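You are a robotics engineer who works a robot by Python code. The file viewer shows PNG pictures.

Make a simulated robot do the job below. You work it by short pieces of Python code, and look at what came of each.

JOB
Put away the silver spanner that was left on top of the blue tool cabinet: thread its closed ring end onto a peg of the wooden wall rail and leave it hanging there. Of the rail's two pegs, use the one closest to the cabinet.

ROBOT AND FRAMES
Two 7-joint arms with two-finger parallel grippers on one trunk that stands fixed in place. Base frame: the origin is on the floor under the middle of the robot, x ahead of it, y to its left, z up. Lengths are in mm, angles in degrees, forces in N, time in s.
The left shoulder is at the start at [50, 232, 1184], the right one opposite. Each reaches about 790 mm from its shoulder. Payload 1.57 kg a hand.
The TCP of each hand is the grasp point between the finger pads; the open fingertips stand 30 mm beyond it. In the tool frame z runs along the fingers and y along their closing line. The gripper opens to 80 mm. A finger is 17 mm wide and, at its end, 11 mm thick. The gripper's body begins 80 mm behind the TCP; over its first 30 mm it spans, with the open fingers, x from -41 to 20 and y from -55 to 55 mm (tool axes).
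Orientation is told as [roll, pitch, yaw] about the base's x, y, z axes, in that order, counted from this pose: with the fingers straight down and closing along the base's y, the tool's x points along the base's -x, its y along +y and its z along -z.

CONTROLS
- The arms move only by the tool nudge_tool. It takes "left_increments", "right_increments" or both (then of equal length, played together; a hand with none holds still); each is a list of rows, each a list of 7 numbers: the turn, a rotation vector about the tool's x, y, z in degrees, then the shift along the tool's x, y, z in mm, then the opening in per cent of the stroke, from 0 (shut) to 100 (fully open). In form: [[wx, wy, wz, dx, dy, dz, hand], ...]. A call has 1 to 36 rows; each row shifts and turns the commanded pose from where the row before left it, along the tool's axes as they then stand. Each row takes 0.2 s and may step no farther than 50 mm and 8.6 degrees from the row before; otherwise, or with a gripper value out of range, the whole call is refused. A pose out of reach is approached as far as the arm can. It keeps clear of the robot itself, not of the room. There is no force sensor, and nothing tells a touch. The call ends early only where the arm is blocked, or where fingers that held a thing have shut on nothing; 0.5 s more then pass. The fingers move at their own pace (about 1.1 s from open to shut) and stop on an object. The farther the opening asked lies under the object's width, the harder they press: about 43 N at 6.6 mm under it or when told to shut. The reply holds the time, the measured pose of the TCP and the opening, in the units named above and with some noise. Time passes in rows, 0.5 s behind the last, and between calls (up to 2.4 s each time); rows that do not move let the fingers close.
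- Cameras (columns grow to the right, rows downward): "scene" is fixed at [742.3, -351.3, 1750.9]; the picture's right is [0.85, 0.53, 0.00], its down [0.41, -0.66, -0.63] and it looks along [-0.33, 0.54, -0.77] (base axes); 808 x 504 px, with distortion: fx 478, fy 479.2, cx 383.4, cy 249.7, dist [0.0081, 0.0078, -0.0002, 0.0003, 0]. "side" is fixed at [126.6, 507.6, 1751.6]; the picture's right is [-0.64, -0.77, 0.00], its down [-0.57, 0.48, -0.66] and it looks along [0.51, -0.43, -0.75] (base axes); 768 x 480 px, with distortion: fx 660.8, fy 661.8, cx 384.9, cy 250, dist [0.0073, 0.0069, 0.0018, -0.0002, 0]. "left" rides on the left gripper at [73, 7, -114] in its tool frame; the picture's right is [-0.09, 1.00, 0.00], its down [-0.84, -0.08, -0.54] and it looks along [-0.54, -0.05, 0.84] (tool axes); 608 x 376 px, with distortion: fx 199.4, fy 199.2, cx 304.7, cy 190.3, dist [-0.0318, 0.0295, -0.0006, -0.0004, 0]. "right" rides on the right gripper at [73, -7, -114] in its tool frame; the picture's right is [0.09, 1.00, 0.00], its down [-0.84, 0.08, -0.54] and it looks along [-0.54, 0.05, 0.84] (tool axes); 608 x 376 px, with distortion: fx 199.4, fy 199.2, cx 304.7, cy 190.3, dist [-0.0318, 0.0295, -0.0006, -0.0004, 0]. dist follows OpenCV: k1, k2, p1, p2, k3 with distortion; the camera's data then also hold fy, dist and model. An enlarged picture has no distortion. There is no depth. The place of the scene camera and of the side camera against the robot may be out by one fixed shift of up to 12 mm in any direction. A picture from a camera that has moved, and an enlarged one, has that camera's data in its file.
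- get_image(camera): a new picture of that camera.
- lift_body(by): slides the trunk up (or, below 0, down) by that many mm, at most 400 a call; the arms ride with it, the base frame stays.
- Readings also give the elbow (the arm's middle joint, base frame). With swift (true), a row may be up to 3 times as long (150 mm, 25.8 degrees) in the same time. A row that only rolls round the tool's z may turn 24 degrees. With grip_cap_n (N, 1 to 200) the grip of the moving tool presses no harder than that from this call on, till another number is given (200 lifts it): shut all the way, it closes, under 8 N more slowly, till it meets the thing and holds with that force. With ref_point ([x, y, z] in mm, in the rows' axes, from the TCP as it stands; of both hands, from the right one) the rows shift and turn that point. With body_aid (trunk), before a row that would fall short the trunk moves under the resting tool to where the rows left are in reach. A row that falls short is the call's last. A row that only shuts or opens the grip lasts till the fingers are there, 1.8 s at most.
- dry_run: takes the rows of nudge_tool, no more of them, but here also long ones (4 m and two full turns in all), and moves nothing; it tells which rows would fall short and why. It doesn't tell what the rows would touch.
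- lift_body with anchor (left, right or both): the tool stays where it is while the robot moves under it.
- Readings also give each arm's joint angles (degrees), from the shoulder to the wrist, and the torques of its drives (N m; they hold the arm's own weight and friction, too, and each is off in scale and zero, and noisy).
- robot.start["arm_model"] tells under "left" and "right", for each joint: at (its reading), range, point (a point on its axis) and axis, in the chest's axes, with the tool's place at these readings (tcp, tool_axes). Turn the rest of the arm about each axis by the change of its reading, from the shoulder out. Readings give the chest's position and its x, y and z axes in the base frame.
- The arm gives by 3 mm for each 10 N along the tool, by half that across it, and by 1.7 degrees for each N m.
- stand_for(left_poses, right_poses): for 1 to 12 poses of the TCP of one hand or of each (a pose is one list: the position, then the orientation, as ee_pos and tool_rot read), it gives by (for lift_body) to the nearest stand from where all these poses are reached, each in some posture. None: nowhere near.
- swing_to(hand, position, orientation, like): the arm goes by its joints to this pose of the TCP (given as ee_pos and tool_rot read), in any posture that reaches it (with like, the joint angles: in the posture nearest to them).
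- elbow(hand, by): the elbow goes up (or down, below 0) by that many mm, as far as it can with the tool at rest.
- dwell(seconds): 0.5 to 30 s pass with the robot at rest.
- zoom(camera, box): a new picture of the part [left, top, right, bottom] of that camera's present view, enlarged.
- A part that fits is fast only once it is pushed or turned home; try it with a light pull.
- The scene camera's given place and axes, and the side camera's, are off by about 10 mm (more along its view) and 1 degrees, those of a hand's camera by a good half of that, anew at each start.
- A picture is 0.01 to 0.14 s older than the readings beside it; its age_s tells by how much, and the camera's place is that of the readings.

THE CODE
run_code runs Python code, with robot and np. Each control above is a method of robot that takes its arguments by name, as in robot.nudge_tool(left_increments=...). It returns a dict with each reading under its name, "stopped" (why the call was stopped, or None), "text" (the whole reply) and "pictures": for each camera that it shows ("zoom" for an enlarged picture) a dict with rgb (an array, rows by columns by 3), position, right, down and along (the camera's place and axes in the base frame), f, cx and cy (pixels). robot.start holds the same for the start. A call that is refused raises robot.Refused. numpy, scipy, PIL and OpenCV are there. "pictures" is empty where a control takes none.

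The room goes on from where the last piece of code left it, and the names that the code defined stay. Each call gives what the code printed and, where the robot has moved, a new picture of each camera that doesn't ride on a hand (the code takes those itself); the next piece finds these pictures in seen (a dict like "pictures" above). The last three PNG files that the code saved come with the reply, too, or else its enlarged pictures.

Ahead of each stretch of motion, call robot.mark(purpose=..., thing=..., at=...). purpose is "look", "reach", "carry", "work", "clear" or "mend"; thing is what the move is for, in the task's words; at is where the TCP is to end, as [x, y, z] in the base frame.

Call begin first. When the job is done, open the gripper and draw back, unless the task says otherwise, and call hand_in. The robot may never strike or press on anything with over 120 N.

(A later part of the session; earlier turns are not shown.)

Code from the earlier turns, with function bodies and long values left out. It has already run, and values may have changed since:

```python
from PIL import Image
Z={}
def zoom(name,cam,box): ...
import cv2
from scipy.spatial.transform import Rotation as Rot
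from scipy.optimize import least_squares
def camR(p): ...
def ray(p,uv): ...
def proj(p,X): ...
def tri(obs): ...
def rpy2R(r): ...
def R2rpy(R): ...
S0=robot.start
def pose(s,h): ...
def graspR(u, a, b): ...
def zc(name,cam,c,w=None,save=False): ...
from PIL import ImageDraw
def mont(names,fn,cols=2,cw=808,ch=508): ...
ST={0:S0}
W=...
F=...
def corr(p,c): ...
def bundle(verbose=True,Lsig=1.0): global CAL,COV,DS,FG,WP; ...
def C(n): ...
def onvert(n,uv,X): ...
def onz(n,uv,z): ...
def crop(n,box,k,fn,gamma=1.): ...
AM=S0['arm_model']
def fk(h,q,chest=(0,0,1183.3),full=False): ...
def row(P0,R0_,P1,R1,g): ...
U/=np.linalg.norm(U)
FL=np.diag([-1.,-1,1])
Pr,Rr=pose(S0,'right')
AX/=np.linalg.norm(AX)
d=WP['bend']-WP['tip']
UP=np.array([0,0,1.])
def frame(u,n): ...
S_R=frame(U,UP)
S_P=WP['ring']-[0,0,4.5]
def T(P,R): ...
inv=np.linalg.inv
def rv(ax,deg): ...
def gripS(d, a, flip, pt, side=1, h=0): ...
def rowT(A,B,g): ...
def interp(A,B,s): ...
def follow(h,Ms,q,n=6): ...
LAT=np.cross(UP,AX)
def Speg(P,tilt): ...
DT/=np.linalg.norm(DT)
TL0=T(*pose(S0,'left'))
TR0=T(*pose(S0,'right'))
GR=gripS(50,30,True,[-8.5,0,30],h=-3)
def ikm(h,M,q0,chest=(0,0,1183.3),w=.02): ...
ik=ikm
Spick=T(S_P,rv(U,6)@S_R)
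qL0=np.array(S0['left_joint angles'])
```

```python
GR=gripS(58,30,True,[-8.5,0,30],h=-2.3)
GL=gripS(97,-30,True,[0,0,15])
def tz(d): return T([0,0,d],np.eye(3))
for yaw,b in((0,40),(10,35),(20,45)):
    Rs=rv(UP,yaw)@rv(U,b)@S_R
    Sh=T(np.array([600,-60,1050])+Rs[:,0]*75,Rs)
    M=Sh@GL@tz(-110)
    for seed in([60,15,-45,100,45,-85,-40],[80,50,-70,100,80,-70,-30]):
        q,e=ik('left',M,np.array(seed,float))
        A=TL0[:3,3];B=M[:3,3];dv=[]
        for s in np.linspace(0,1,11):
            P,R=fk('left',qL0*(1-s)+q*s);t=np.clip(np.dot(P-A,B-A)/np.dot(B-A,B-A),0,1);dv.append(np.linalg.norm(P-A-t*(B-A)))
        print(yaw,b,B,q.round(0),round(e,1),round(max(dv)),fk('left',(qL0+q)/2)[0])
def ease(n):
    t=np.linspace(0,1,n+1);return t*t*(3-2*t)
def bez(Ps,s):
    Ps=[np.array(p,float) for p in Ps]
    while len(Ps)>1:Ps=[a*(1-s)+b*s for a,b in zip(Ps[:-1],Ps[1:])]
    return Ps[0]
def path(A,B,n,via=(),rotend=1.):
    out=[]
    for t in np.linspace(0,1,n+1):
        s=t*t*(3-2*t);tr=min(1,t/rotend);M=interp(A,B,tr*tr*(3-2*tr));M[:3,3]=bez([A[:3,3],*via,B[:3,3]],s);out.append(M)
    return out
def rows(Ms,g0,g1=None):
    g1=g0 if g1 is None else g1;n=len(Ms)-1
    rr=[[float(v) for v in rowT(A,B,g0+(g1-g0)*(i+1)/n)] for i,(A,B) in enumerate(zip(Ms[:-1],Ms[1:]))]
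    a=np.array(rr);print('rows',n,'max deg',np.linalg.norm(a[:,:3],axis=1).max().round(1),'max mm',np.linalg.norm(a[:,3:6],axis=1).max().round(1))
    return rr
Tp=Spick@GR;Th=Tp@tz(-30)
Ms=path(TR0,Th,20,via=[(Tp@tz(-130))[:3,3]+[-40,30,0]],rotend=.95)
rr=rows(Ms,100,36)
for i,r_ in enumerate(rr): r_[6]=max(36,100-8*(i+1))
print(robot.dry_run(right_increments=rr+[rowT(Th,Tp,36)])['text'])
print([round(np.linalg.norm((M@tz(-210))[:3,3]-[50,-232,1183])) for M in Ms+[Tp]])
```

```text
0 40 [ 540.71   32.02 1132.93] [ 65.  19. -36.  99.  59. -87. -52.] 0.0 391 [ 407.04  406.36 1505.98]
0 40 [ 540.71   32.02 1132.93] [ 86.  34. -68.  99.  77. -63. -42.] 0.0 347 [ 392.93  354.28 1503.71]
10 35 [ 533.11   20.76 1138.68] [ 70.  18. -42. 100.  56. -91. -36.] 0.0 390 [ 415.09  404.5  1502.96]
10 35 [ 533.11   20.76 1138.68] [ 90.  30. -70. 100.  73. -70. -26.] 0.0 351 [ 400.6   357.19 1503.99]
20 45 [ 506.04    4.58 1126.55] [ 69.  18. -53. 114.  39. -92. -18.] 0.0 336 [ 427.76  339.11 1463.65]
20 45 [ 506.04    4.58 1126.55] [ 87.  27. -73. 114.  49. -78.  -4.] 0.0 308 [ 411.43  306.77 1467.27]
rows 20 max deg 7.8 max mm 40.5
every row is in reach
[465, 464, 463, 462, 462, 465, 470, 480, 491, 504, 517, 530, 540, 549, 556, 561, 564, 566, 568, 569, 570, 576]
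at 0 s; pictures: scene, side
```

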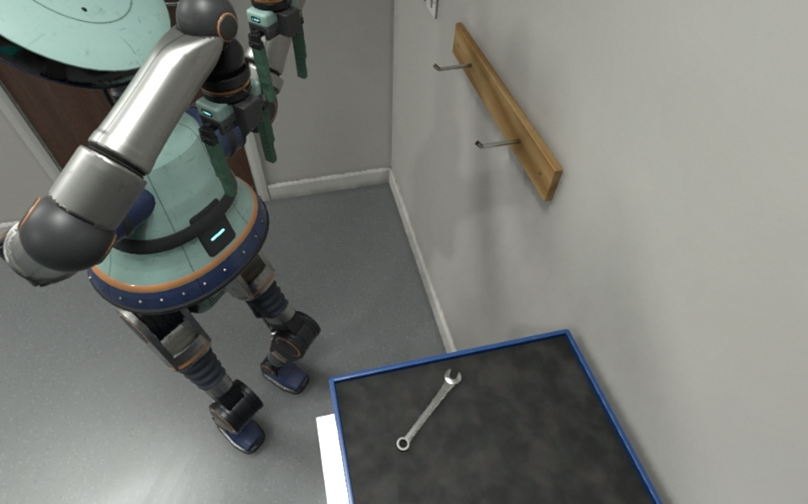

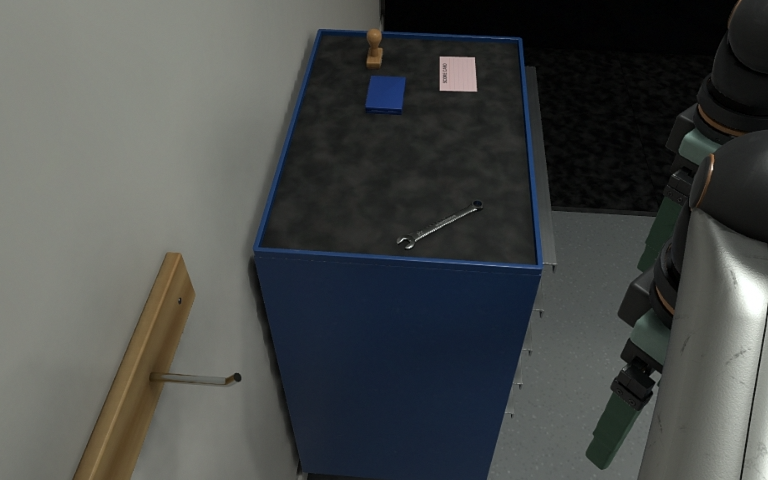

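```python
CMD={'left':TL0.copy(),'right':TR0.copy()}
cur=0
def after(r):
    global cur
    cur+=1;ST[cur]=r;print('state',cur,'stopped:',r['stopped']);print(r['text'])
    for h in CMD:
        if h+'_ee_pos' in r:
            M=T(*pose(r,h));print(h,'err',M[:3,3]-CMD[h][:3,3],np.degrees(Rot.from_matrix(M[:3,:3]@CMD[h][:3,:3].T).as_rotvec()))
_zc=zc
def zc(name,cam,c,w=None,save=True):
    p=_zc(name,cam,c,w,save);p['st']=cur;return p
def full(name,cam,save=True):
    p=robot.get_image(camera=cam)['pictures'][cam];p['cam']=cam;p['st']=cur;Z[name]=p
    if save: Image.fromarray(p['rgb']).resize((p['rgb'].shape[1]*2,p['rgb'].shape[0]*2),Image.LANCZOS).save(name+'.png')
    return p
def zat(name,cam,X,w=None):
    full('_t',cam,False);return zc(name,cam,proj(C('_t'),X),w)
robot.mark(purpose='reach',thing='silver spanner',at=[float(v) for v in Tp[:3,3]])
r=robot.nudge_tool(right_increments=rr);CMD['right']=Th;after(r)
Gc=S_P-U*65+[0,0,10]
zat('h_right','right',Gc,260);zat('h_side','side',Gc,128);zat('h_scene','scene',Gc,170)
```

```text
state 1 stopped: None
clock: 4.2
left_ee_pos: [192.2, 211.1, 1311.1]
left_tool_rot: [0.0, -0.1, 0.1]
left_finger_gap: 80.1
left_joint angles: [-0.3, 134.0, 61.6, 109.4, -22.0, 111.3, -118.9]
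left_joint torques: [2.47, 3.97, 2.06, -3.88, 0.04, 0.03, -0.02]
left_elbow: [62.9, 431.3, 1399.8]
right_ee_pos: [650.2, -89.8, 1019.5]
right_tool_rot: [7.0, 29.6, -93.2]
right_finger_gap: 28.9
right_joint angles: [93.7, 10.9, -97.5, 30.6, -57.0, 72.1, -69.5]
right_joint torques: [16.25, 0.04, 3.39, 0.18, 0.65, -0.38, 0.0]
right_elbow: [340.8, -268.3, 1201.3]
right joints allow a turn about the tool's z of: [250.0, -100.0]
trunk travel left (down, up): [-352.0, 91.0]
chest position: [0.0, 0.1, 1183.1]
chest axes: [[1.0, 0.0, -0.0001], [0.0, 1.0, -0.0001], [0.0001, 0.0001, 1.0]]
left err [0.2 0.  0. ] [0. 0. 0.]
right err [ 0.77 -0.45  0.54] [-0.22 -0.06 -0.02]
at 4 s; pictures: scene, side, h_right.png, h_side.png, h_scene.png
```

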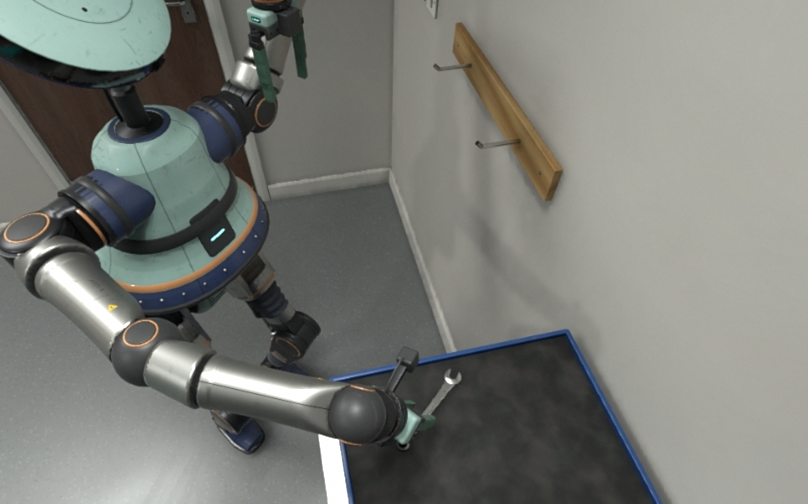

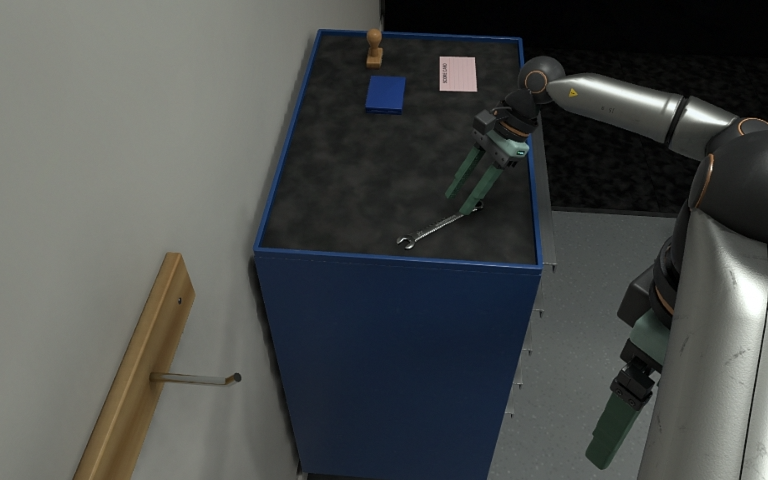

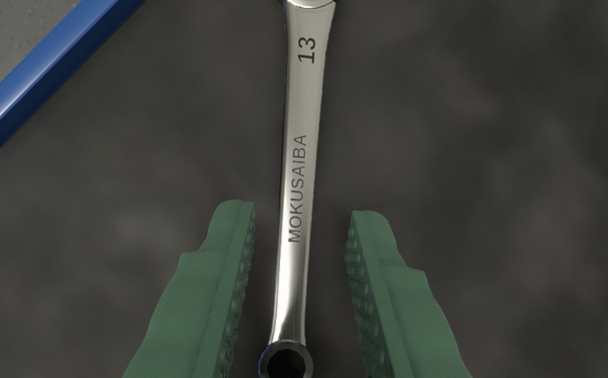

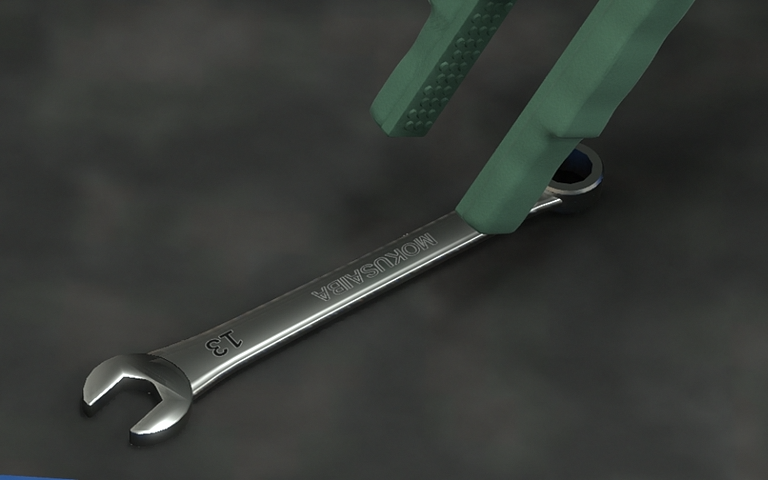

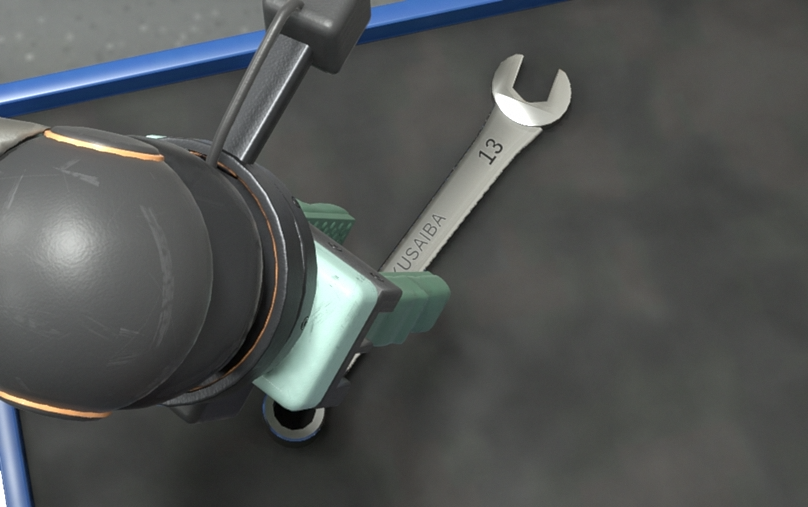

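```python
zat('h_ring','right',WP['ring'],100);zat('h_thr','right',(WP['throat']+WP['n13'])/2,110);zat('h_c1','right',WP['c1'],100)
for n,k in(('h_ring','ring'),('h_thr','throat'),('h_thr','n13'),('h_c1','c1')):print(n,k,proj(C(n),WP[k]))
def fingers(n,h):
    s=ST[Z[n]['st']];P,R=pose(s,h)
    for sx in(-1,1):
        for sy in(-1,1):print(n,h,sx,sy,proj(C(n),P+R@[sx*FG[0],sy*(s[h+'_finger_gap']/2+FG[1]),FG[2]]))
for n in('h_right','h_side','h_scene'):fingers(n,'right')
```

```text
h_ring ring [305.61 192.18]
h_thr throat [307.87 110.88]
h_thr n13 [300.19 267.18]
h_c1 c1 [289.66 192.55]
h_right right -1 -1 [255.02 246.43]
h_right right -1 1 [348.23 253.48]
h_right right 1 -1 [256.63 198.46]
h_right right 1 1 [355.52 206.46]
h_side right -1 -1 [490.54 213.92]
h_side right -1 1 [422.98 140.14]
h_side right 1 -1 [453.15 214.97]
h_side right 1 1 [385.37 140.38]
h_scene right -1 -1 [331.91 260.1 ]
h_scene right -1 1 [405.24 313.05]
h_scene right 1 -1 [355.88 217.94]
h_scene right 1 1 [429.56 270.  ]
at 4 s; pictures: h_ring.png, h_thr.png, h_c1.png
```

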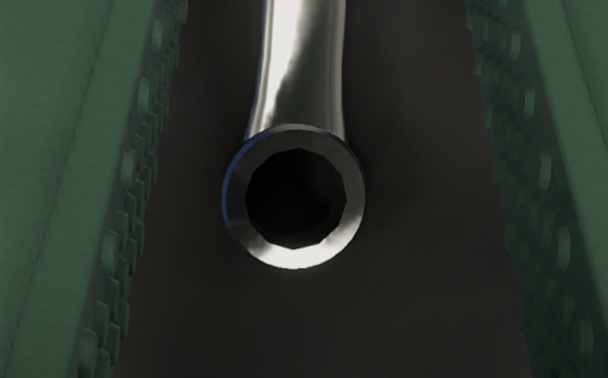

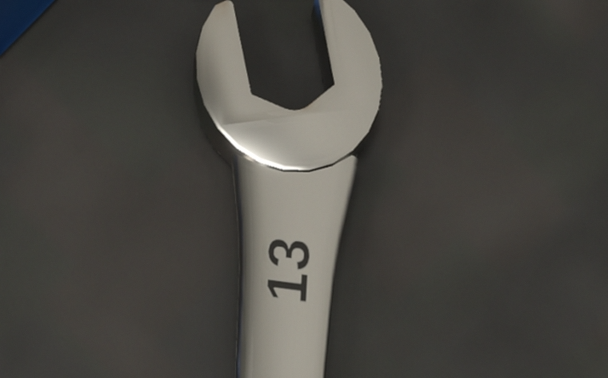

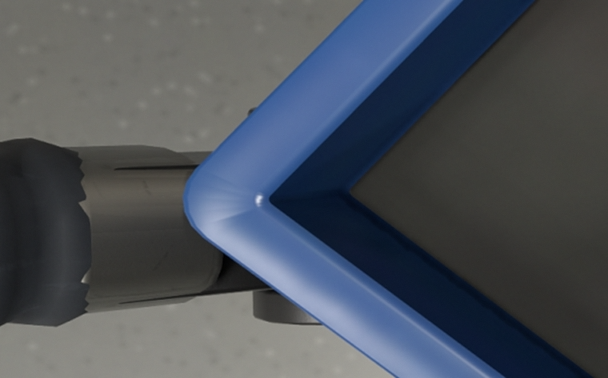

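```python
W['ring'].append(('h_ring',(295.5,199),1.5));W['throat'].append(('h_thr',(295,110),3));W['n13'].append(('h_thr',(288.5,270),2.5));W['c1'].append(('h_c1',(268,199),4))
F+=[('h_right','right',1,-1,(254,202),2),('h_right','right',1,1,(352,210),2),('h_side','right',-1,1,(424,137),2.5),('h_side','right',1,1,(387,136),2.5),('h_side','right',1,-1,(455,210),2.5),('h_scene','right',1,-1,(356,221),2)]
bundle(False)
print(onvert('h_c1',(349,192),WP['c1']),onvert('c1_scene',(435,297),WP['c1']))
print(DS)
# mat height by texture matching between views
def sample(n,pts):
    p=C(n);uv=np.array([proj(p,x) for x in pts]).astype(np.float32)
    g=cv2.GaussianBlur(Z[n]['rgb'].astype(np.float32).mean(2),(0,0),2)
    ok=(uv[:,0]>0)&(uv[:,1]>0)&(uv[:,0]<g.shape[1]-1)&(uv[:,1]<g.shape[0]-1)
    return cv2.remap(g,uv[None,:,0],uv[None,:,1],cv2.INTER_LINEAR)[0],ok
for z in np.arange(952,967,1.):
    pts=np.array([[x,y,z] for x in np.arange(682,730,2.) for y in np.arange(-70,-10,2.)])
    a,o1=sample('h_right',pts);b,o2=sample('sp_side',pts);c,o3=sample('sp_scene',pts);o=o1&o2&o3
    print(z,o.sum(),round(np.corrcoef(a[o],b[o])[0,1],4),round(np.corrcoef(c[o],b[o])[0,1],4))
```

```text
cost 25.800712995415136 n 80 finger [ 8.17  0.91 29.89] [0.13 0.18 0.9 ]
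scene [  9.04  -2.43 -19.21   0.05  -0.17  -0.45]
side [-5.4  -0.37 -5.37  0.24 -0.22  0.14]
left [-5.46 -2.85  8.28 -0.04 -0.27  0.52]
right [ 0.19  6.23 12.73  0.17  0.13  0.42]
ring [ 649.84 -125.07  969.04] [0.52 0.6  1.2 ]
throat [665.85  18.04 965.04] [0.61 0.7  1.16]
n13 [663.69  -6.31 965.14] [0.57 0.65 1.13]
tip [ 501.05  402.95 1161.4 ] [0.72 0.84 1.04]
screw [ 638.02  398.14 1149.85] [0.88 0.93 1.12]
c1 [492.11 -98.57 968.89] [0.49 0.56 1.06]
c2 [806.88 215.56 968.8 ] [1.   0.91 1.08]
bend [ 510.47  412.71 1149.77] [1.01 1.07 1.41]
root [ 567.71  469.55 1149.29] [1.02 1.09 1.3 ]
[492.15 -99.16 957.77] [492.31 -98.36 956.52]
{(0, 'left'): array([ 0.06, -0.16, -0.04, -0.  , -0.01, -0.01]), (0, 'right'): array([-0.09,  0.08,  0.13, -0.02, -0.02, -0.01]), (1, 'right'): array([ 0.  ,  0.06, -0.12,  0.04, -0.05, -0.02])}
952.0 720 0.4926 0.561
953.0 720 0.524 0.6391
954.0 720 0.5549 0.7062
955.0 720 0.585 0.7626
956.0 720 0.6146 0.809
957.0 720 0.6437 0.8446
958.0 720 0.6704 0.8696
959.0 720 0.6926 0.8818
960.0 720 0.7101 0.8779
961.0 720 0.7218 0.8573
962.0 720 0.7263 0.8231
963.0 720 0.7236 0.7788
964.0 720 0.7143 0.7263
965.0 720 0.6999 0.6672
966.0 720 0.6798 0.6022
at 4 s; pictures: none, as the robot has not moved
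```

```python
U=WP['ring']-WP['n13'];U[2]=0;U/=np.linalg.norm(U);S_R=frame(U,UP);S_P=WP['ring']-[0,0,4.5]
Spick=T(S_P,rv(U,6)@S_R)
GR=gripS(58,30,True,[-8.5,0,30],h=-2.7);Tp=Spick@GR
print((Tp@[-8.5,0,30,1]),np.linalg.norm((Tp@tz(-210))[:3,3]-[50,-232,1183]))
def meas(h): return T(*pose(ST[cur],h))
A=meas('right')
rr=rows(path(A,Tp,6),36,27)
Tp2=Tp.copy();Tp2[2,3]-=0.8
rr+=[[float(v) for v in rowT(Tp,Tp2,0)],[0,0,0,0,0,0,0]]
r=robot.nudge_tool(right_increments=rr,grip_cap_n=20);CMD['right']=Tp2;after(r)
Gc=S_P-U*65
zat('g_right','right',Gc,260);zat('g_side','side',Gc,128)
```

```text
[656.84 -67.5  961.86   1.  ] 574.5241579565725
rows 6 max deg 0.1 max mm 7.6
state 2 stopped: None
clock: 7.2
left_ee_pos: [192.1, 211.1, 1311.1]
left_tool_rot: [0.0, -0.1, 0.1]
left_finger_gap: 80.1
left_joint angles: [-0.3, 133.9, 61.6, 109.4, -22.0, 111.3, -118.9]
left_joint torques: [2.47, 4.02, 2.08, -3.91, -0.01, 0.04, -0.01]
left_elbow: [62.9, 431.3, 1399.8]
right_ee_pos: [652.3, -74.7, 991.0]
right_tool_rot: [6.7, 30.1, -93.5]
right_finger_gap: 12.6
right_joint angles: [90.5, 7.3, -97.1, 26.0, -57.1, 70.5, -71.5]
right_joint torques: [16.62, -0.37, 2.75, -0.24, 0.71, -0.21, -0.07]
right_elbow: [344.8, -252.1, 1183.7]
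right joints allow a turn about the tool's z of: [250.0, -100.0]
trunk travel left (down, up): [-352.0, 91.0]
chest position: [-0.1, 0.0, 1183.1]
chest axes: [[1.0, 0.0, 0.0], [0.0, 1.0, 0.0], [0.0, 0.0, 1.0]]
left err [0.1 0.  0. ] [0. 0. 0.]
right err [-0.51  0.02 -0.12] [ 0.29  0.17 -0.2 ]
at 7 s; pictures: scene, side, g_right.png, g_side.png
```

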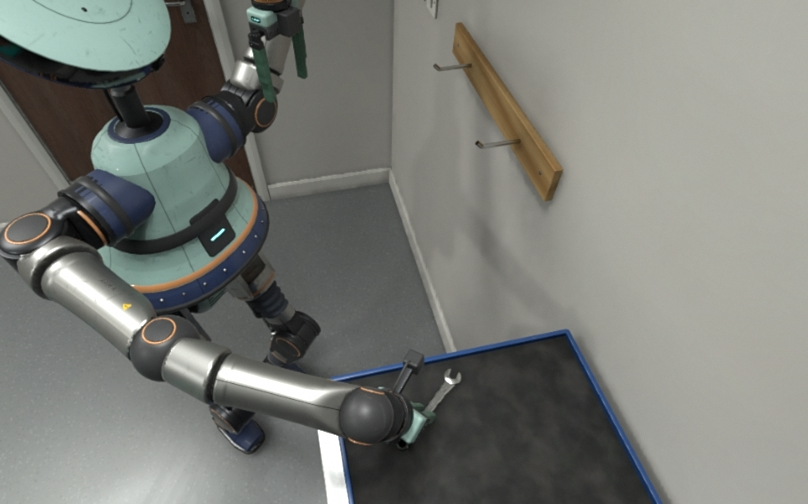

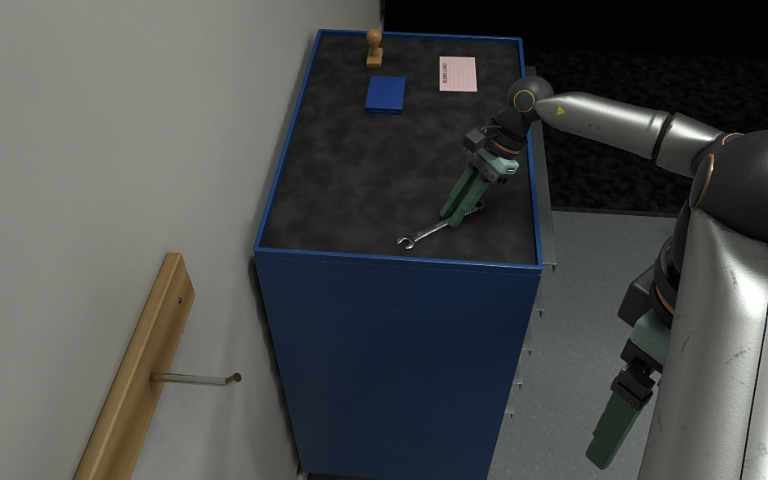

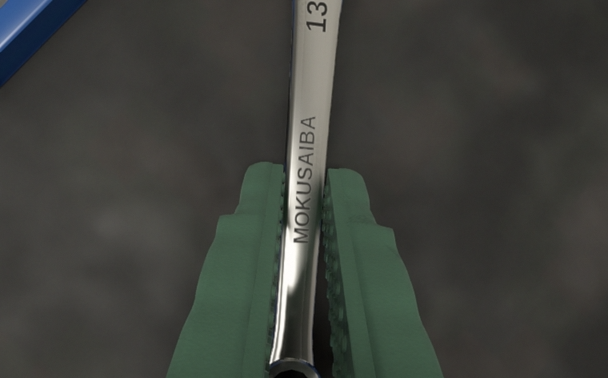

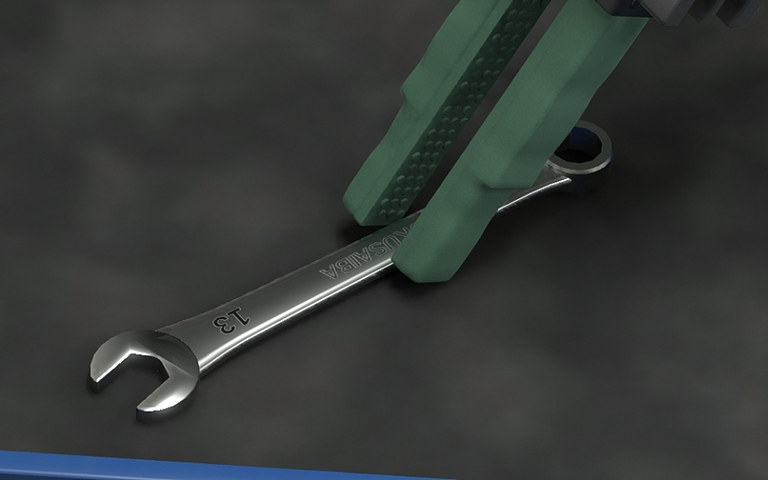

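```python
Rs=rv(UP,10)@rv(U,38)@S_R
Sh=T(np.array([605,-72,1035])+Rs[:,0]*75,Rs)
GR=inv(Spick)@Tp2
THr=Sh@GR
print(THr.round(2),np.linalg.norm((THr@tz(-210))[:3,3]-[50,-232,1183]),np.linalg.norm((Sh@GL@tz(-210))[:3,3]-[50,232,1183]))
robot.mark(purpose='carry',thing='silver spanner',at=[float(v) for v in THr[:3,3]])
B=CMD['right'].copy();B[:3,3]+=[-4,0,20]
r=robot.nudge_tool(right_increments=rows(path(CMD['right'],B,4),0));CMD['right']=B;after(r)
Gc=S_P-U*65+[-4,0,20]
zat('l_right','right',Gc,260);zat('l_side','side',Gc,128)
```

```text
[[  -0.36    0.79    0.5   589.94]
 [   0.85    0.05    0.53  -97.56]
 [   0.39    0.62   -0.68 1056.02]
 [   0.      0.      0.      1.  ]] 435.2242417342692 462.51492169322717
rows 4 max deg 0.0 max mm 7.0
state 3 stopped: None
clock: 8.4
left_ee_pos: [192.1, 211.0, 1311.1]
left_tool_rot: [0.0, -0.1, 0.1]
left_finger_gap: 80.1
left_joint angles: [-0.3, 134.0, 61.6, 109.4, -22.0, 111.3, -118.9]
left_joint torques: [2.5, 3.98, 2.07, -4.01, -0.02, 0.02, -0.01]
left_elbow: [62.9, 431.3, 1399.8]
right_ee_pos: [648.5, -76.3, 1010.1]
right_tool_rot: [6.6, 29.9, -93.4]
right_finger_gap: 12.6
right_joint angles: [92.6, 8.9, -97.1, 29.4, -57.3, 71.4, -69.1]
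right_joint torques: [17.28, 0.19, 3.27, -0.3, 0.71, -0.38, -0.04]
right_elbow: [343.1, -259.3, 1195.3]
right joints allow a turn about the tool's z of: [250.0, -100.0]
trunk travel left (down, up): [-352.0, 91.0]
chest position: [0.0, -0.1, 1183.1]
chest axes: [[1.0, 0.0, -0.0001], [0.0, 1.0, 0.0001], [0.0001, -0.0001, 1.0]]
left err [ 0.1 -0.1  0. ] [0. 0. 0.]
right err [-0.31 -1.58 -1.02] [ 0.1   0.27 -0.05]
at 8 s; pictures: scene, side, l_right.png, l_side.png
```

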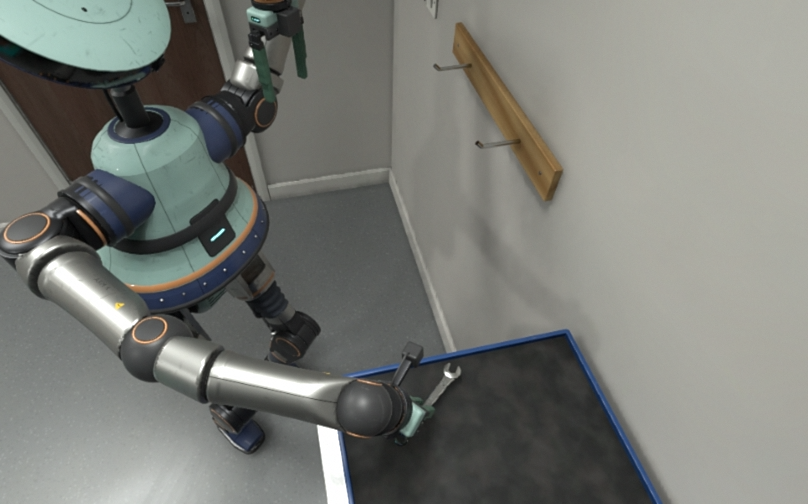

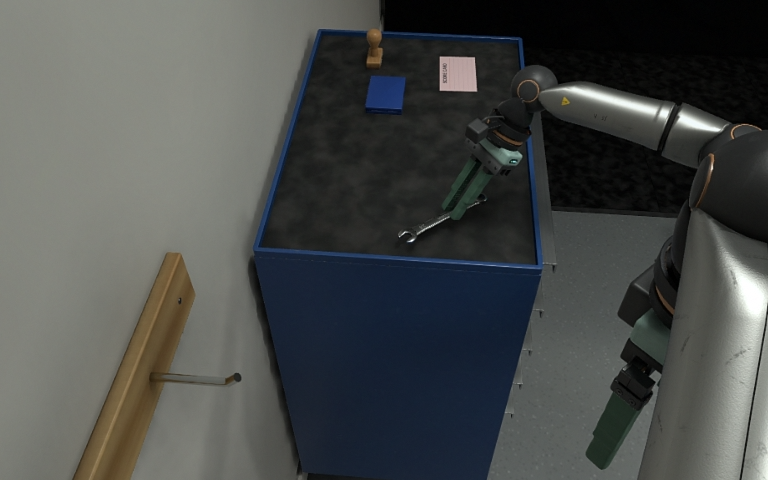

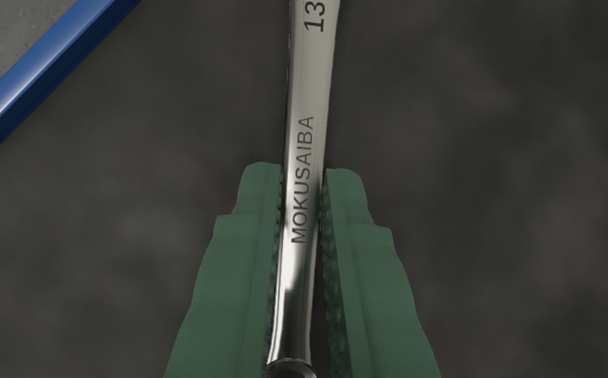

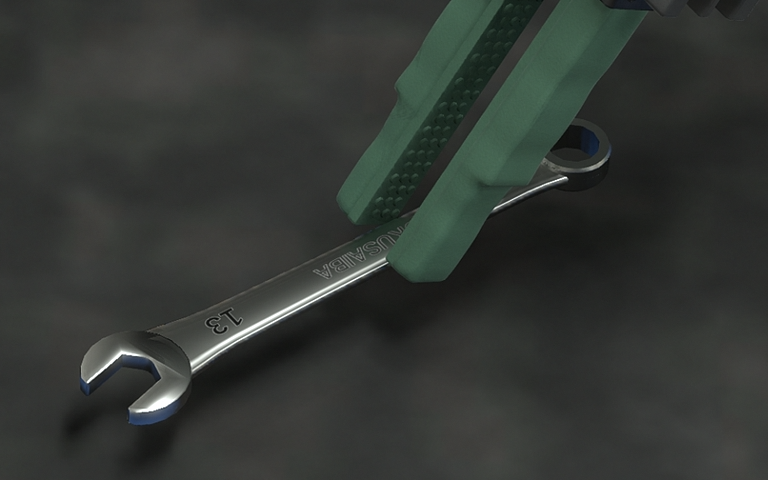

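```python
for c,yaw,b in(([605,-72,1035],10,38),([630,-70,1030],5,30),([630,-70,1040],5,40),([640,-60,1040],0,35),([630,-70,1050],10,45)):
    Rs=rv(UP,yaw)@rv(U,b)@S_R
    Sh=T(np.array(c)+Rs[:,0]*75,Rs)
    print(c,yaw,b)
    for o in follow('right',[CMD['right'],Sh@GR,Sh@GR@tz(-90)],ST[cur]['right_joint angles']):print('  R',o)
    q,e=ik('left',Sh@GL@tz(-110),np.array([75,25,-55,95,65,-75,-40.]))
    print('  q',q.round(0),e,fk('left',q,full=True)[2][3],(Sh@GL@tz(-110))[:3,3])
    for o in follow('left',[Sh@GL@tz(-110),Sh@GL],q):print('  L',o)
```

```text
[605, -72, 1035] 10 38
  R (array([ 102.,   41., -104.,   91.,  -84.,   37.,  -54.]), np.float64(0.0))
  R (array([ 109.,   53., -101.,  102.,  -79.,   46.,  -55.]), np.float64(0.0))
  q [ 76.  24. -56. 102.  58. -78. -29.] 0.0034383356690773207 [ 319.46  337.79 1125.54] [ 533.53    8.46 1120.3 ]
  L (array([ 72.,  13., -62.,  82.,  51., -65., -36.]), np.float64(0.0))
[630, -70, 1030] 5 30
  R (array([ 101.,   33., -103.,   79.,  -76.,   44.,  -55.]), np.float64(0.0))
  R (array([ 110.,   44., -101.,   89.,  -73.,   52.,  -54.]), np.float64(0.0))
  q [ 79.  20. -54.  82.  71. -79. -46.] 0.004412888138531603 [ 330.16  315.93 1143.32] [ 578.33   16.02 1123.75]
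  L (array([ 75.,   8., -59.,  64.,  66., -67., -53.]), np.float64(0.0))
[630, -70, 1040] 5 40
  R (array([ 103.,   37., -106.,   88.,  -90.,   35.,  -44.]), np.float64(0.0))
  R (array([ 112.,   50., -104.,  101.,  -86.,   42.,  -45.]), np.float64(0.0))
  q [ 76.  25. -55.  95.  63. -73. -41.] 0.0003729362676154633 [ 318.79  340.09 1126.66] [ 562.88   16.47 1122.93]
  L (array([ 73.,  12., -61.,  74.,  57., -61., -48.]), np.float64(0.0))
[640, -60, 1040] 0 35
  R (array([ 105.,   32., -108.,   83.,  -87.,   38.,  -39.]), np.float64(0.0))
  R (array([ 114.,   44., -106.,   96.,  -84.,   46.,  -38.]), np.float64(0.0))
  q [ 78.  22. -52.  82.  73. -76. -55.] 0.005800455711419228 [ 325.17  329.   1138.5 ] [ 588.11   31.12 1128.68]
  L (array([ 75.,  10., -57.,  63.,  68., -64., -63.]), np.float64(0.0))
[630, -70, 1050] 10 45
  R (array([ 101.,   40., -104.,   89.,  -89.,   32.,  -53.]), np.float64(0.0))
  R (array([ 109.,   53., -102.,  102.,  -85.,   39.,  -55.]), np.float64(0.0))
  q [ 75.  25. -57. 103.  52. -75. -31.] 0.004216629958272126 [ 317.44  340.29 1120.94] [ 548.64    9.88 1126.55]
  L (array([ 72.,  13., -62.,  80.,  46., -61., -38.]), np.float64(0.0))
at 8 s; pictures: none, as the robot has not moved
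```

```python
Rs=rv(UP,5)@rv(U,36)@S_R
Sh=T(np.array([630,-70,1040])+Rs[:,0]*75,Rs);THr=Sh@GR
rr=rows(path(CMD['right'],THr,10),0)
d=robot.dry_run(right_increments=rr)['text'];print(d)
assert 'every row' in d
robot.mark(purpose='carry',thing='silver spanner',at=[float(v) for v in THr[:3,3]])
r=robot.nudge_tool(right_increments=rr);CMD['right']=THr;after(r)
Gc=(Sh@[-75,0,0,1])[:3]
zat('o_right','right',Gc,440);zat('o_side','side',Gc,136);zat('o_scene','scene',Gc,180)
```

```text
rows 10 max deg 4.5 max mm 9.6
every row is in reach
state 4 stopped: None
clock: 10.6
left_ee_pos: [192.0, 211.2, 1311.1]
left_tool_rot: [0.0, -0.1, 0.1]
left_finger_gap: 80.1
left_joint angles: [-0.3, 133.9, 61.6, 109.4, -22.0, 111.3, -118.9]
left_joint torques: [2.65, 4.41, 2.12, -4.12, 0.01, 0.04, -0.02]
left_elbow: [62.9, 431.3, 1399.8]
right_ee_pos: [612.2, -95.2, 1061.9]
right_tool_rot: [39.8, 24.2, -73.2]
right_finger_gap: 12.6
right_joint angles: [106.8, 35.2, -110.7, 84.8, -78.6, 35.4, -50.0]
right_joint torques: [14.73, -0.04, 5.93, -0.94, 0.24, -0.8, -0.06]
right_elbow: [292.2, -387.0, 1252.2]
right joints allow a turn about the tool's z of: [260.0, -120.0]
trunk travel left (down, up): [-352.0, 91.0]
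chest position: [-0.1, 0.1, 1183.3]
chest axes: [[1.0, 0.0, 0.0], [0.0, 1.0, -0.0001], [0.0, 0.0001, 1.0]]
left err [0.  0.1 0. ] [0. 0. 0.]
right err [-1.32 -1.03  0.32] [ 0.27  0.27 -0.22]
at 11 s; pictures: scene, side, o_right.png, o_side.png, o_scene.png
```

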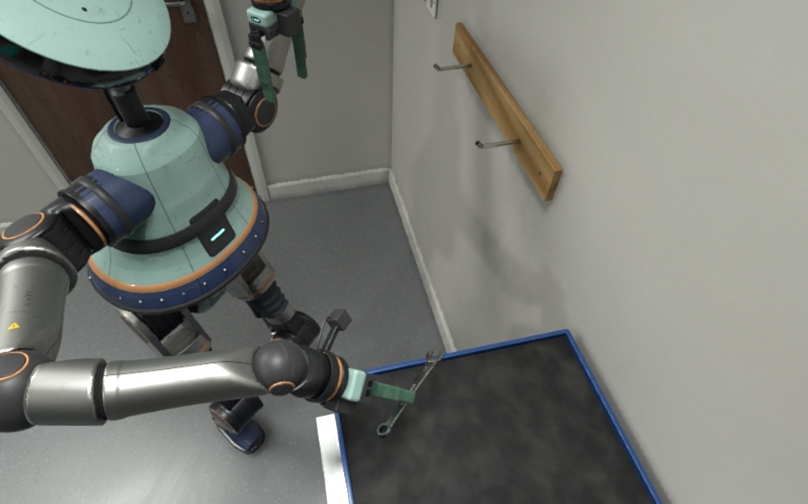

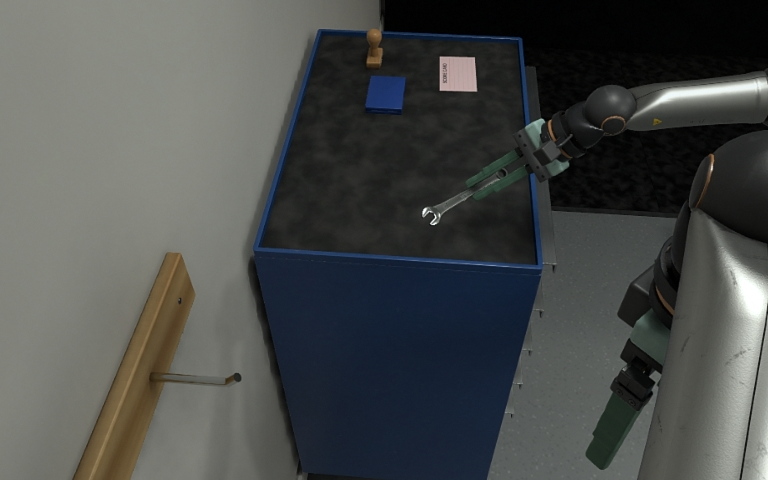

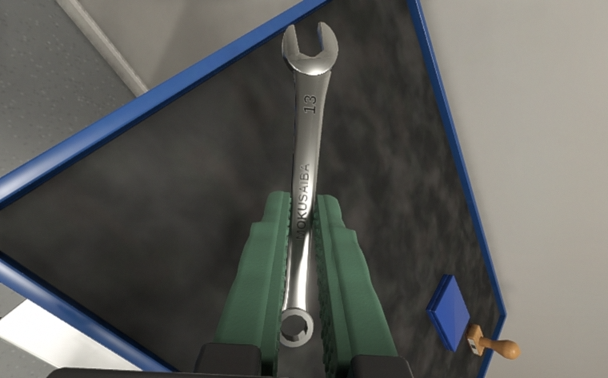

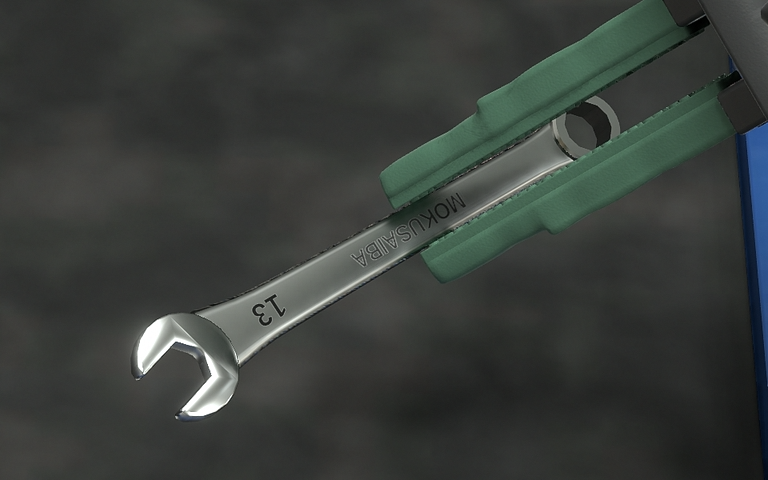

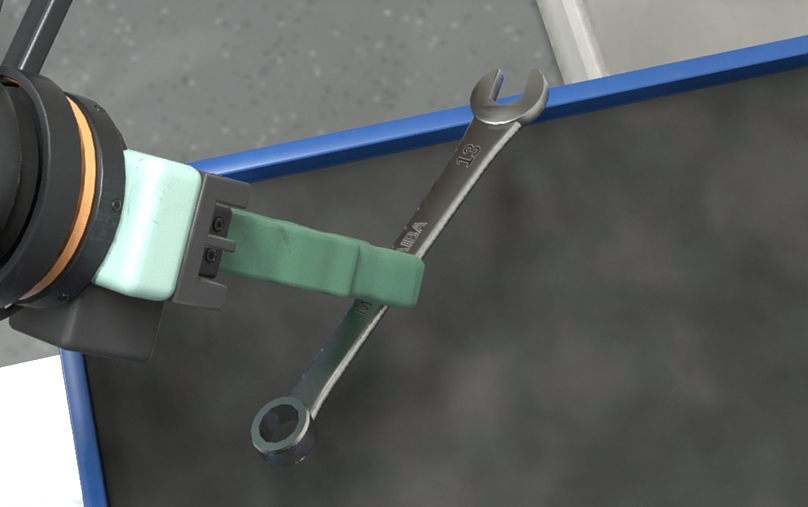

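```python
# spanner model frame from the lying state
u0=(WP['ring']-[0,0,4.5])-(WP['throat']-[0,0,2.6]);u0/=np.linalg.norm(u0)
u0[:2]=U[:2]*np.linalg.norm(u0[:2]);n0=UP-u0*u0[2];n0/=np.linalg.norm(n0)
S_0=T(WP['ring']-n0*4.5,frame(u0,n0))
def toS(X): return (inv(S_0)@np.r_[X,1])[:3]
MP={k:toS(WP[k]) for k in('ring','throat','n13')}
X,e=tri([(C('sp_scene'),(500,83)),(C('sp_side'),(204,346)),(C('h_thr'),(252,93))]);MP['jA']=toS(X);print(e)
X,e=tri([(C('sp_scene'),(536,97)),(C('sp_side'),(166.5,322.5)),(C('h_thr'),(334,84))]);MP['jB']=toS(X);print(e)
MP['ringb']=np.array([0,0,-4.5]);print(MP)
def fitS(obs,S,prior=(20,10)):
    def mk(x): return S@T(x[:3],Rot.from_rotvec(np.radians(x[3:])).as_matrix())
    def f(x):
        M=mk(x);return np.r_[np.concatenate([(proj(C(n),(M@np.r_[MP[k],1])[:3])-uv)/s for n,k,uv,s in obs]),x[:3]/prior[0],x[3:]/prior[1]]
    s=least_squares(f,np.zeros(6));print('fit',s.x,'sd',np.sqrt(np.diag(inv(s.jac.T@s.jac))),'res',s.fun[:-6].round(1));return mk(s.x)
def circ(r,h,n=48): return np.array([[r*np.cos(a),r*np.sin(a),h,1] for a in np.linspace(0,2*np.pi,n,endpoint=False)])
def overlay(n,S,fn,half=70,k=5,gamma=.7,extra=(),c=None,cam=None):
    p=cam or C(n);c=proj(p,S[:3,3]) if c is None else c;l,t=int(c[0]-half),int(c[1]-half)
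    im=Image.fromarray(((Z[n]['rgb']/255.)**gamma*255).astype(np.uint8)).crop((l,t,l+2*half,t+2*half)).resize((2*half*k,2*half*k),Image.BICUBIC)
    d=ImageDraw.Draw(im)
    for pts,col in[((S@circ(7.05,4.5).T).T[:,:3],'red'),((S@circ(7.05,-4.5).T).T[:,:3],'lime'),((S@circ(10.6,3.8).T).T[:,:3],'yellow'),((S@circ(10.6,-3.8).T).T[:,:3],'cyan')]+list(extra):
        for X in pts:
            u_,v_=(proj(p,X)-[l,t]+.5)*k;d.ellipse([u_-1.5,v_-1.5,u_+1.5,v_+1.5],fill=col)
    if fn: im.save(fn)
    return im
def hcat(ims,fn):
    o=Image.new('RGB',(sum(i.width for i in ims),max(i.height for i in ims)));x=0
    for i in ims:o.paste(i,(x,0));x+=i.width
    o.save(fn)
Sm=meas('right')@inv(GR)
obs=[('o_scene','ring',(279,422.5),1),('o_scene','n13',(468.5,155.5),1.5),('o_side','ring',(588,127),1.5),('o_side','n13',(268.5,310.5),1.5),('o_side','jB',(175,343),2),('o_side','jA',(211,377),2),('o_right','ring',(296,328),1),('o_right','n13',(310,104),1)]
Sm=fitS(obs,Sm)
zat('o_ring','right',Sm[:3,3],100)
hcat([overlay('o_scene',Sm,None,50,5),overlay('o_side',Sm,None,50,5),overlay('o_ring',Sm,None,100,3)],'a.png')
```

```text
[0.25 0.1  0.26]
[0.2  0.08 0.18]
{'ring': array([-0. ,  0. ,  4.5]), 'throat': array([-144.05,   -0.67,    2.6 ]), 'n13': array([-119.61,    0.  ,    2.34]), 'jA': array([-145.43,   -7.66,    2.35]), 'jB': array([-148.99,    5.12,    2.41]), 'ringb': array([ 0. ,  0. , -4.5])}
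fit [-1.65  0.35  0.3  -3.61 -1.15  0.08] sd [0.18 0.55 0.39 5.86 0.26 0.23] res [ 0.3  0.1  0.5 -0.3  0.3 -1.3 -0.2  0.3  0.5 -0.3 -0.1 -0.2 -1.5 -0.9 -0.4  0.2]
at 11 s; pictures: o_ring.png, a.png
```

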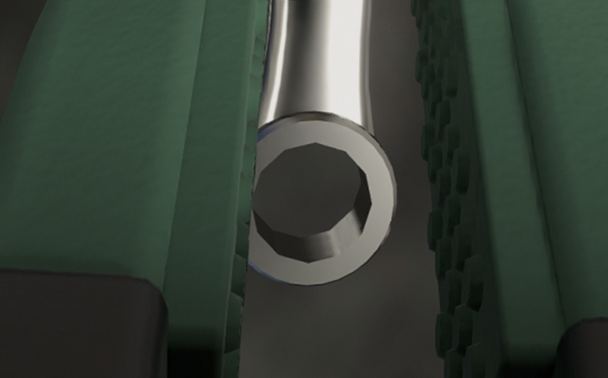

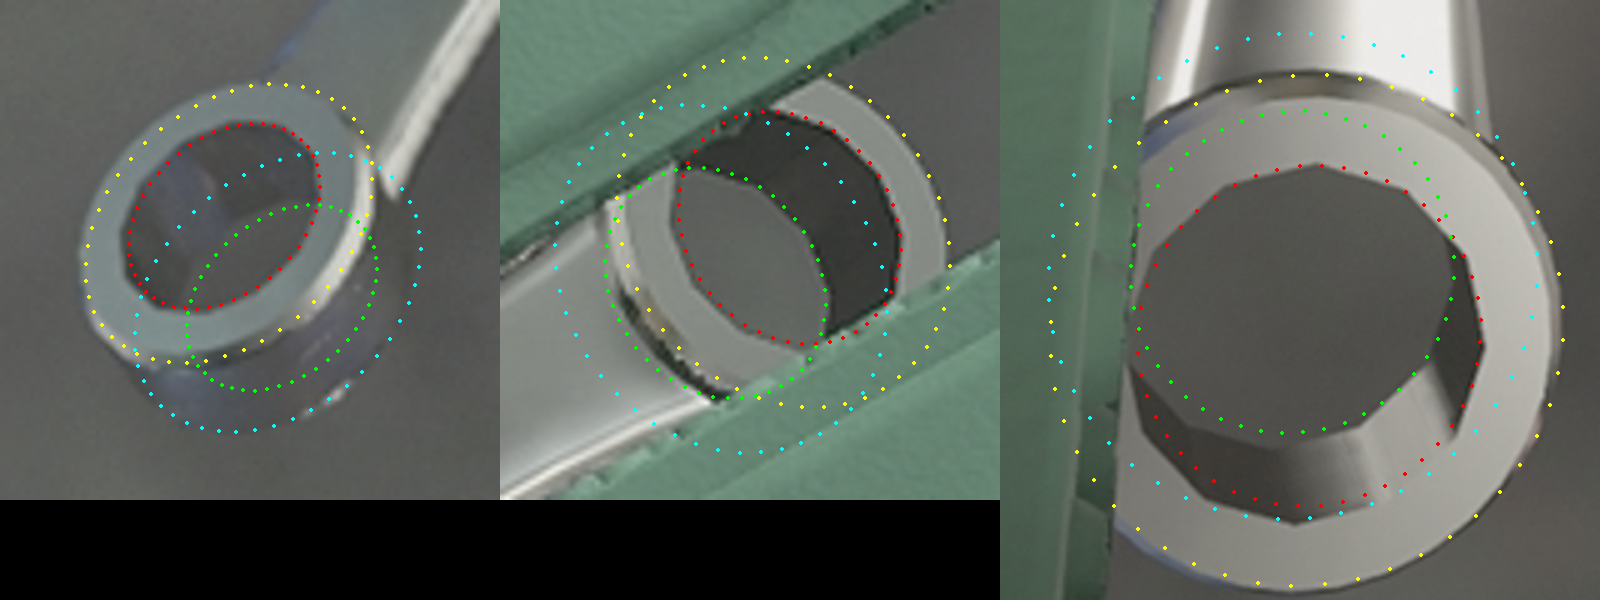

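```python
Sm=Sm@T([0,0,0],rv([1,0,0],1.2))
GL=gripS(97,-30,True,[0,0,15])
TG=Sm@GL;M=TG@tz(-110)
q,e=ik('left',M,np.array([76,25,-55,95,63,-73,-41.]));print(q,e,M[:3,3])
robot.mark(purpose='reach',thing='silver spanner',at=[float(v) for v in TG[:3,3]])
try:
    r=robot.swing_to(hand='left',position=[float(v) for v in M[:3,3]],orientation=[float(v) for v in R2rpy(M[:3,:3])],like=[float(v) for v in q])
    CMD['left']=M;after(r);full('s_left','left');full('s_right','right')
except robot.Refused as ex: print('refused',ex)
```

```text
[ 78.48  21.83 -53.61  86.08  69.93 -76.63 -45.52] 0.0033150523039357275 [ 573.84   18.73 1128.89]
state 5 stopped: None
clock: 15.5
left_ee_pos: [572.4, 17.6, 1129.8]
left_tool_rot: [37.6, -25.4, -110.0]
left_finger_gap: 80.1
left_joint angles: [82.2, 24.0, -59.3, 86.1, 73.8, -72.9, -44.0]
left_joint torques: [14.2, -0.43, 5.73, 0.8, -0.02, 0.52, -0.07]
left_elbow: [324.6, 335.5, 1154.1]
right_ee_pos: [612.3, -95.3, 1061.8]
right_tool_rot: [39.7, 24.2, -73.2]
right_finger_gap: 12.6
right_joint angles: [106.8, 35.2, -110.3, 84.7, -78.6, 35.8, -50.1]
right_joint torques: [14.09, -0.31, 5.95, -1.02, 0.24, -0.8, -0.08]
right_elbow: [294.4, -385.8, 1250.2]
trunk travel left (down, up): [-352.0, 91.0]
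chest position: [0.6, -0.3, 1181.5]
chest axes: [[1.0, 0.0, -0.0001], [0.0, 1.0, 0.0], [0.0001, 0.0, 1.0]]
left err [-1.44 -1.13  0.91] [-0.05 -0.13  0.21]
right err [-1.22 -1.13  0.22] [ 0.25  0.36 -0.18]
at 16 s; pictures: scene, side, s_left.png, s_right.png
```

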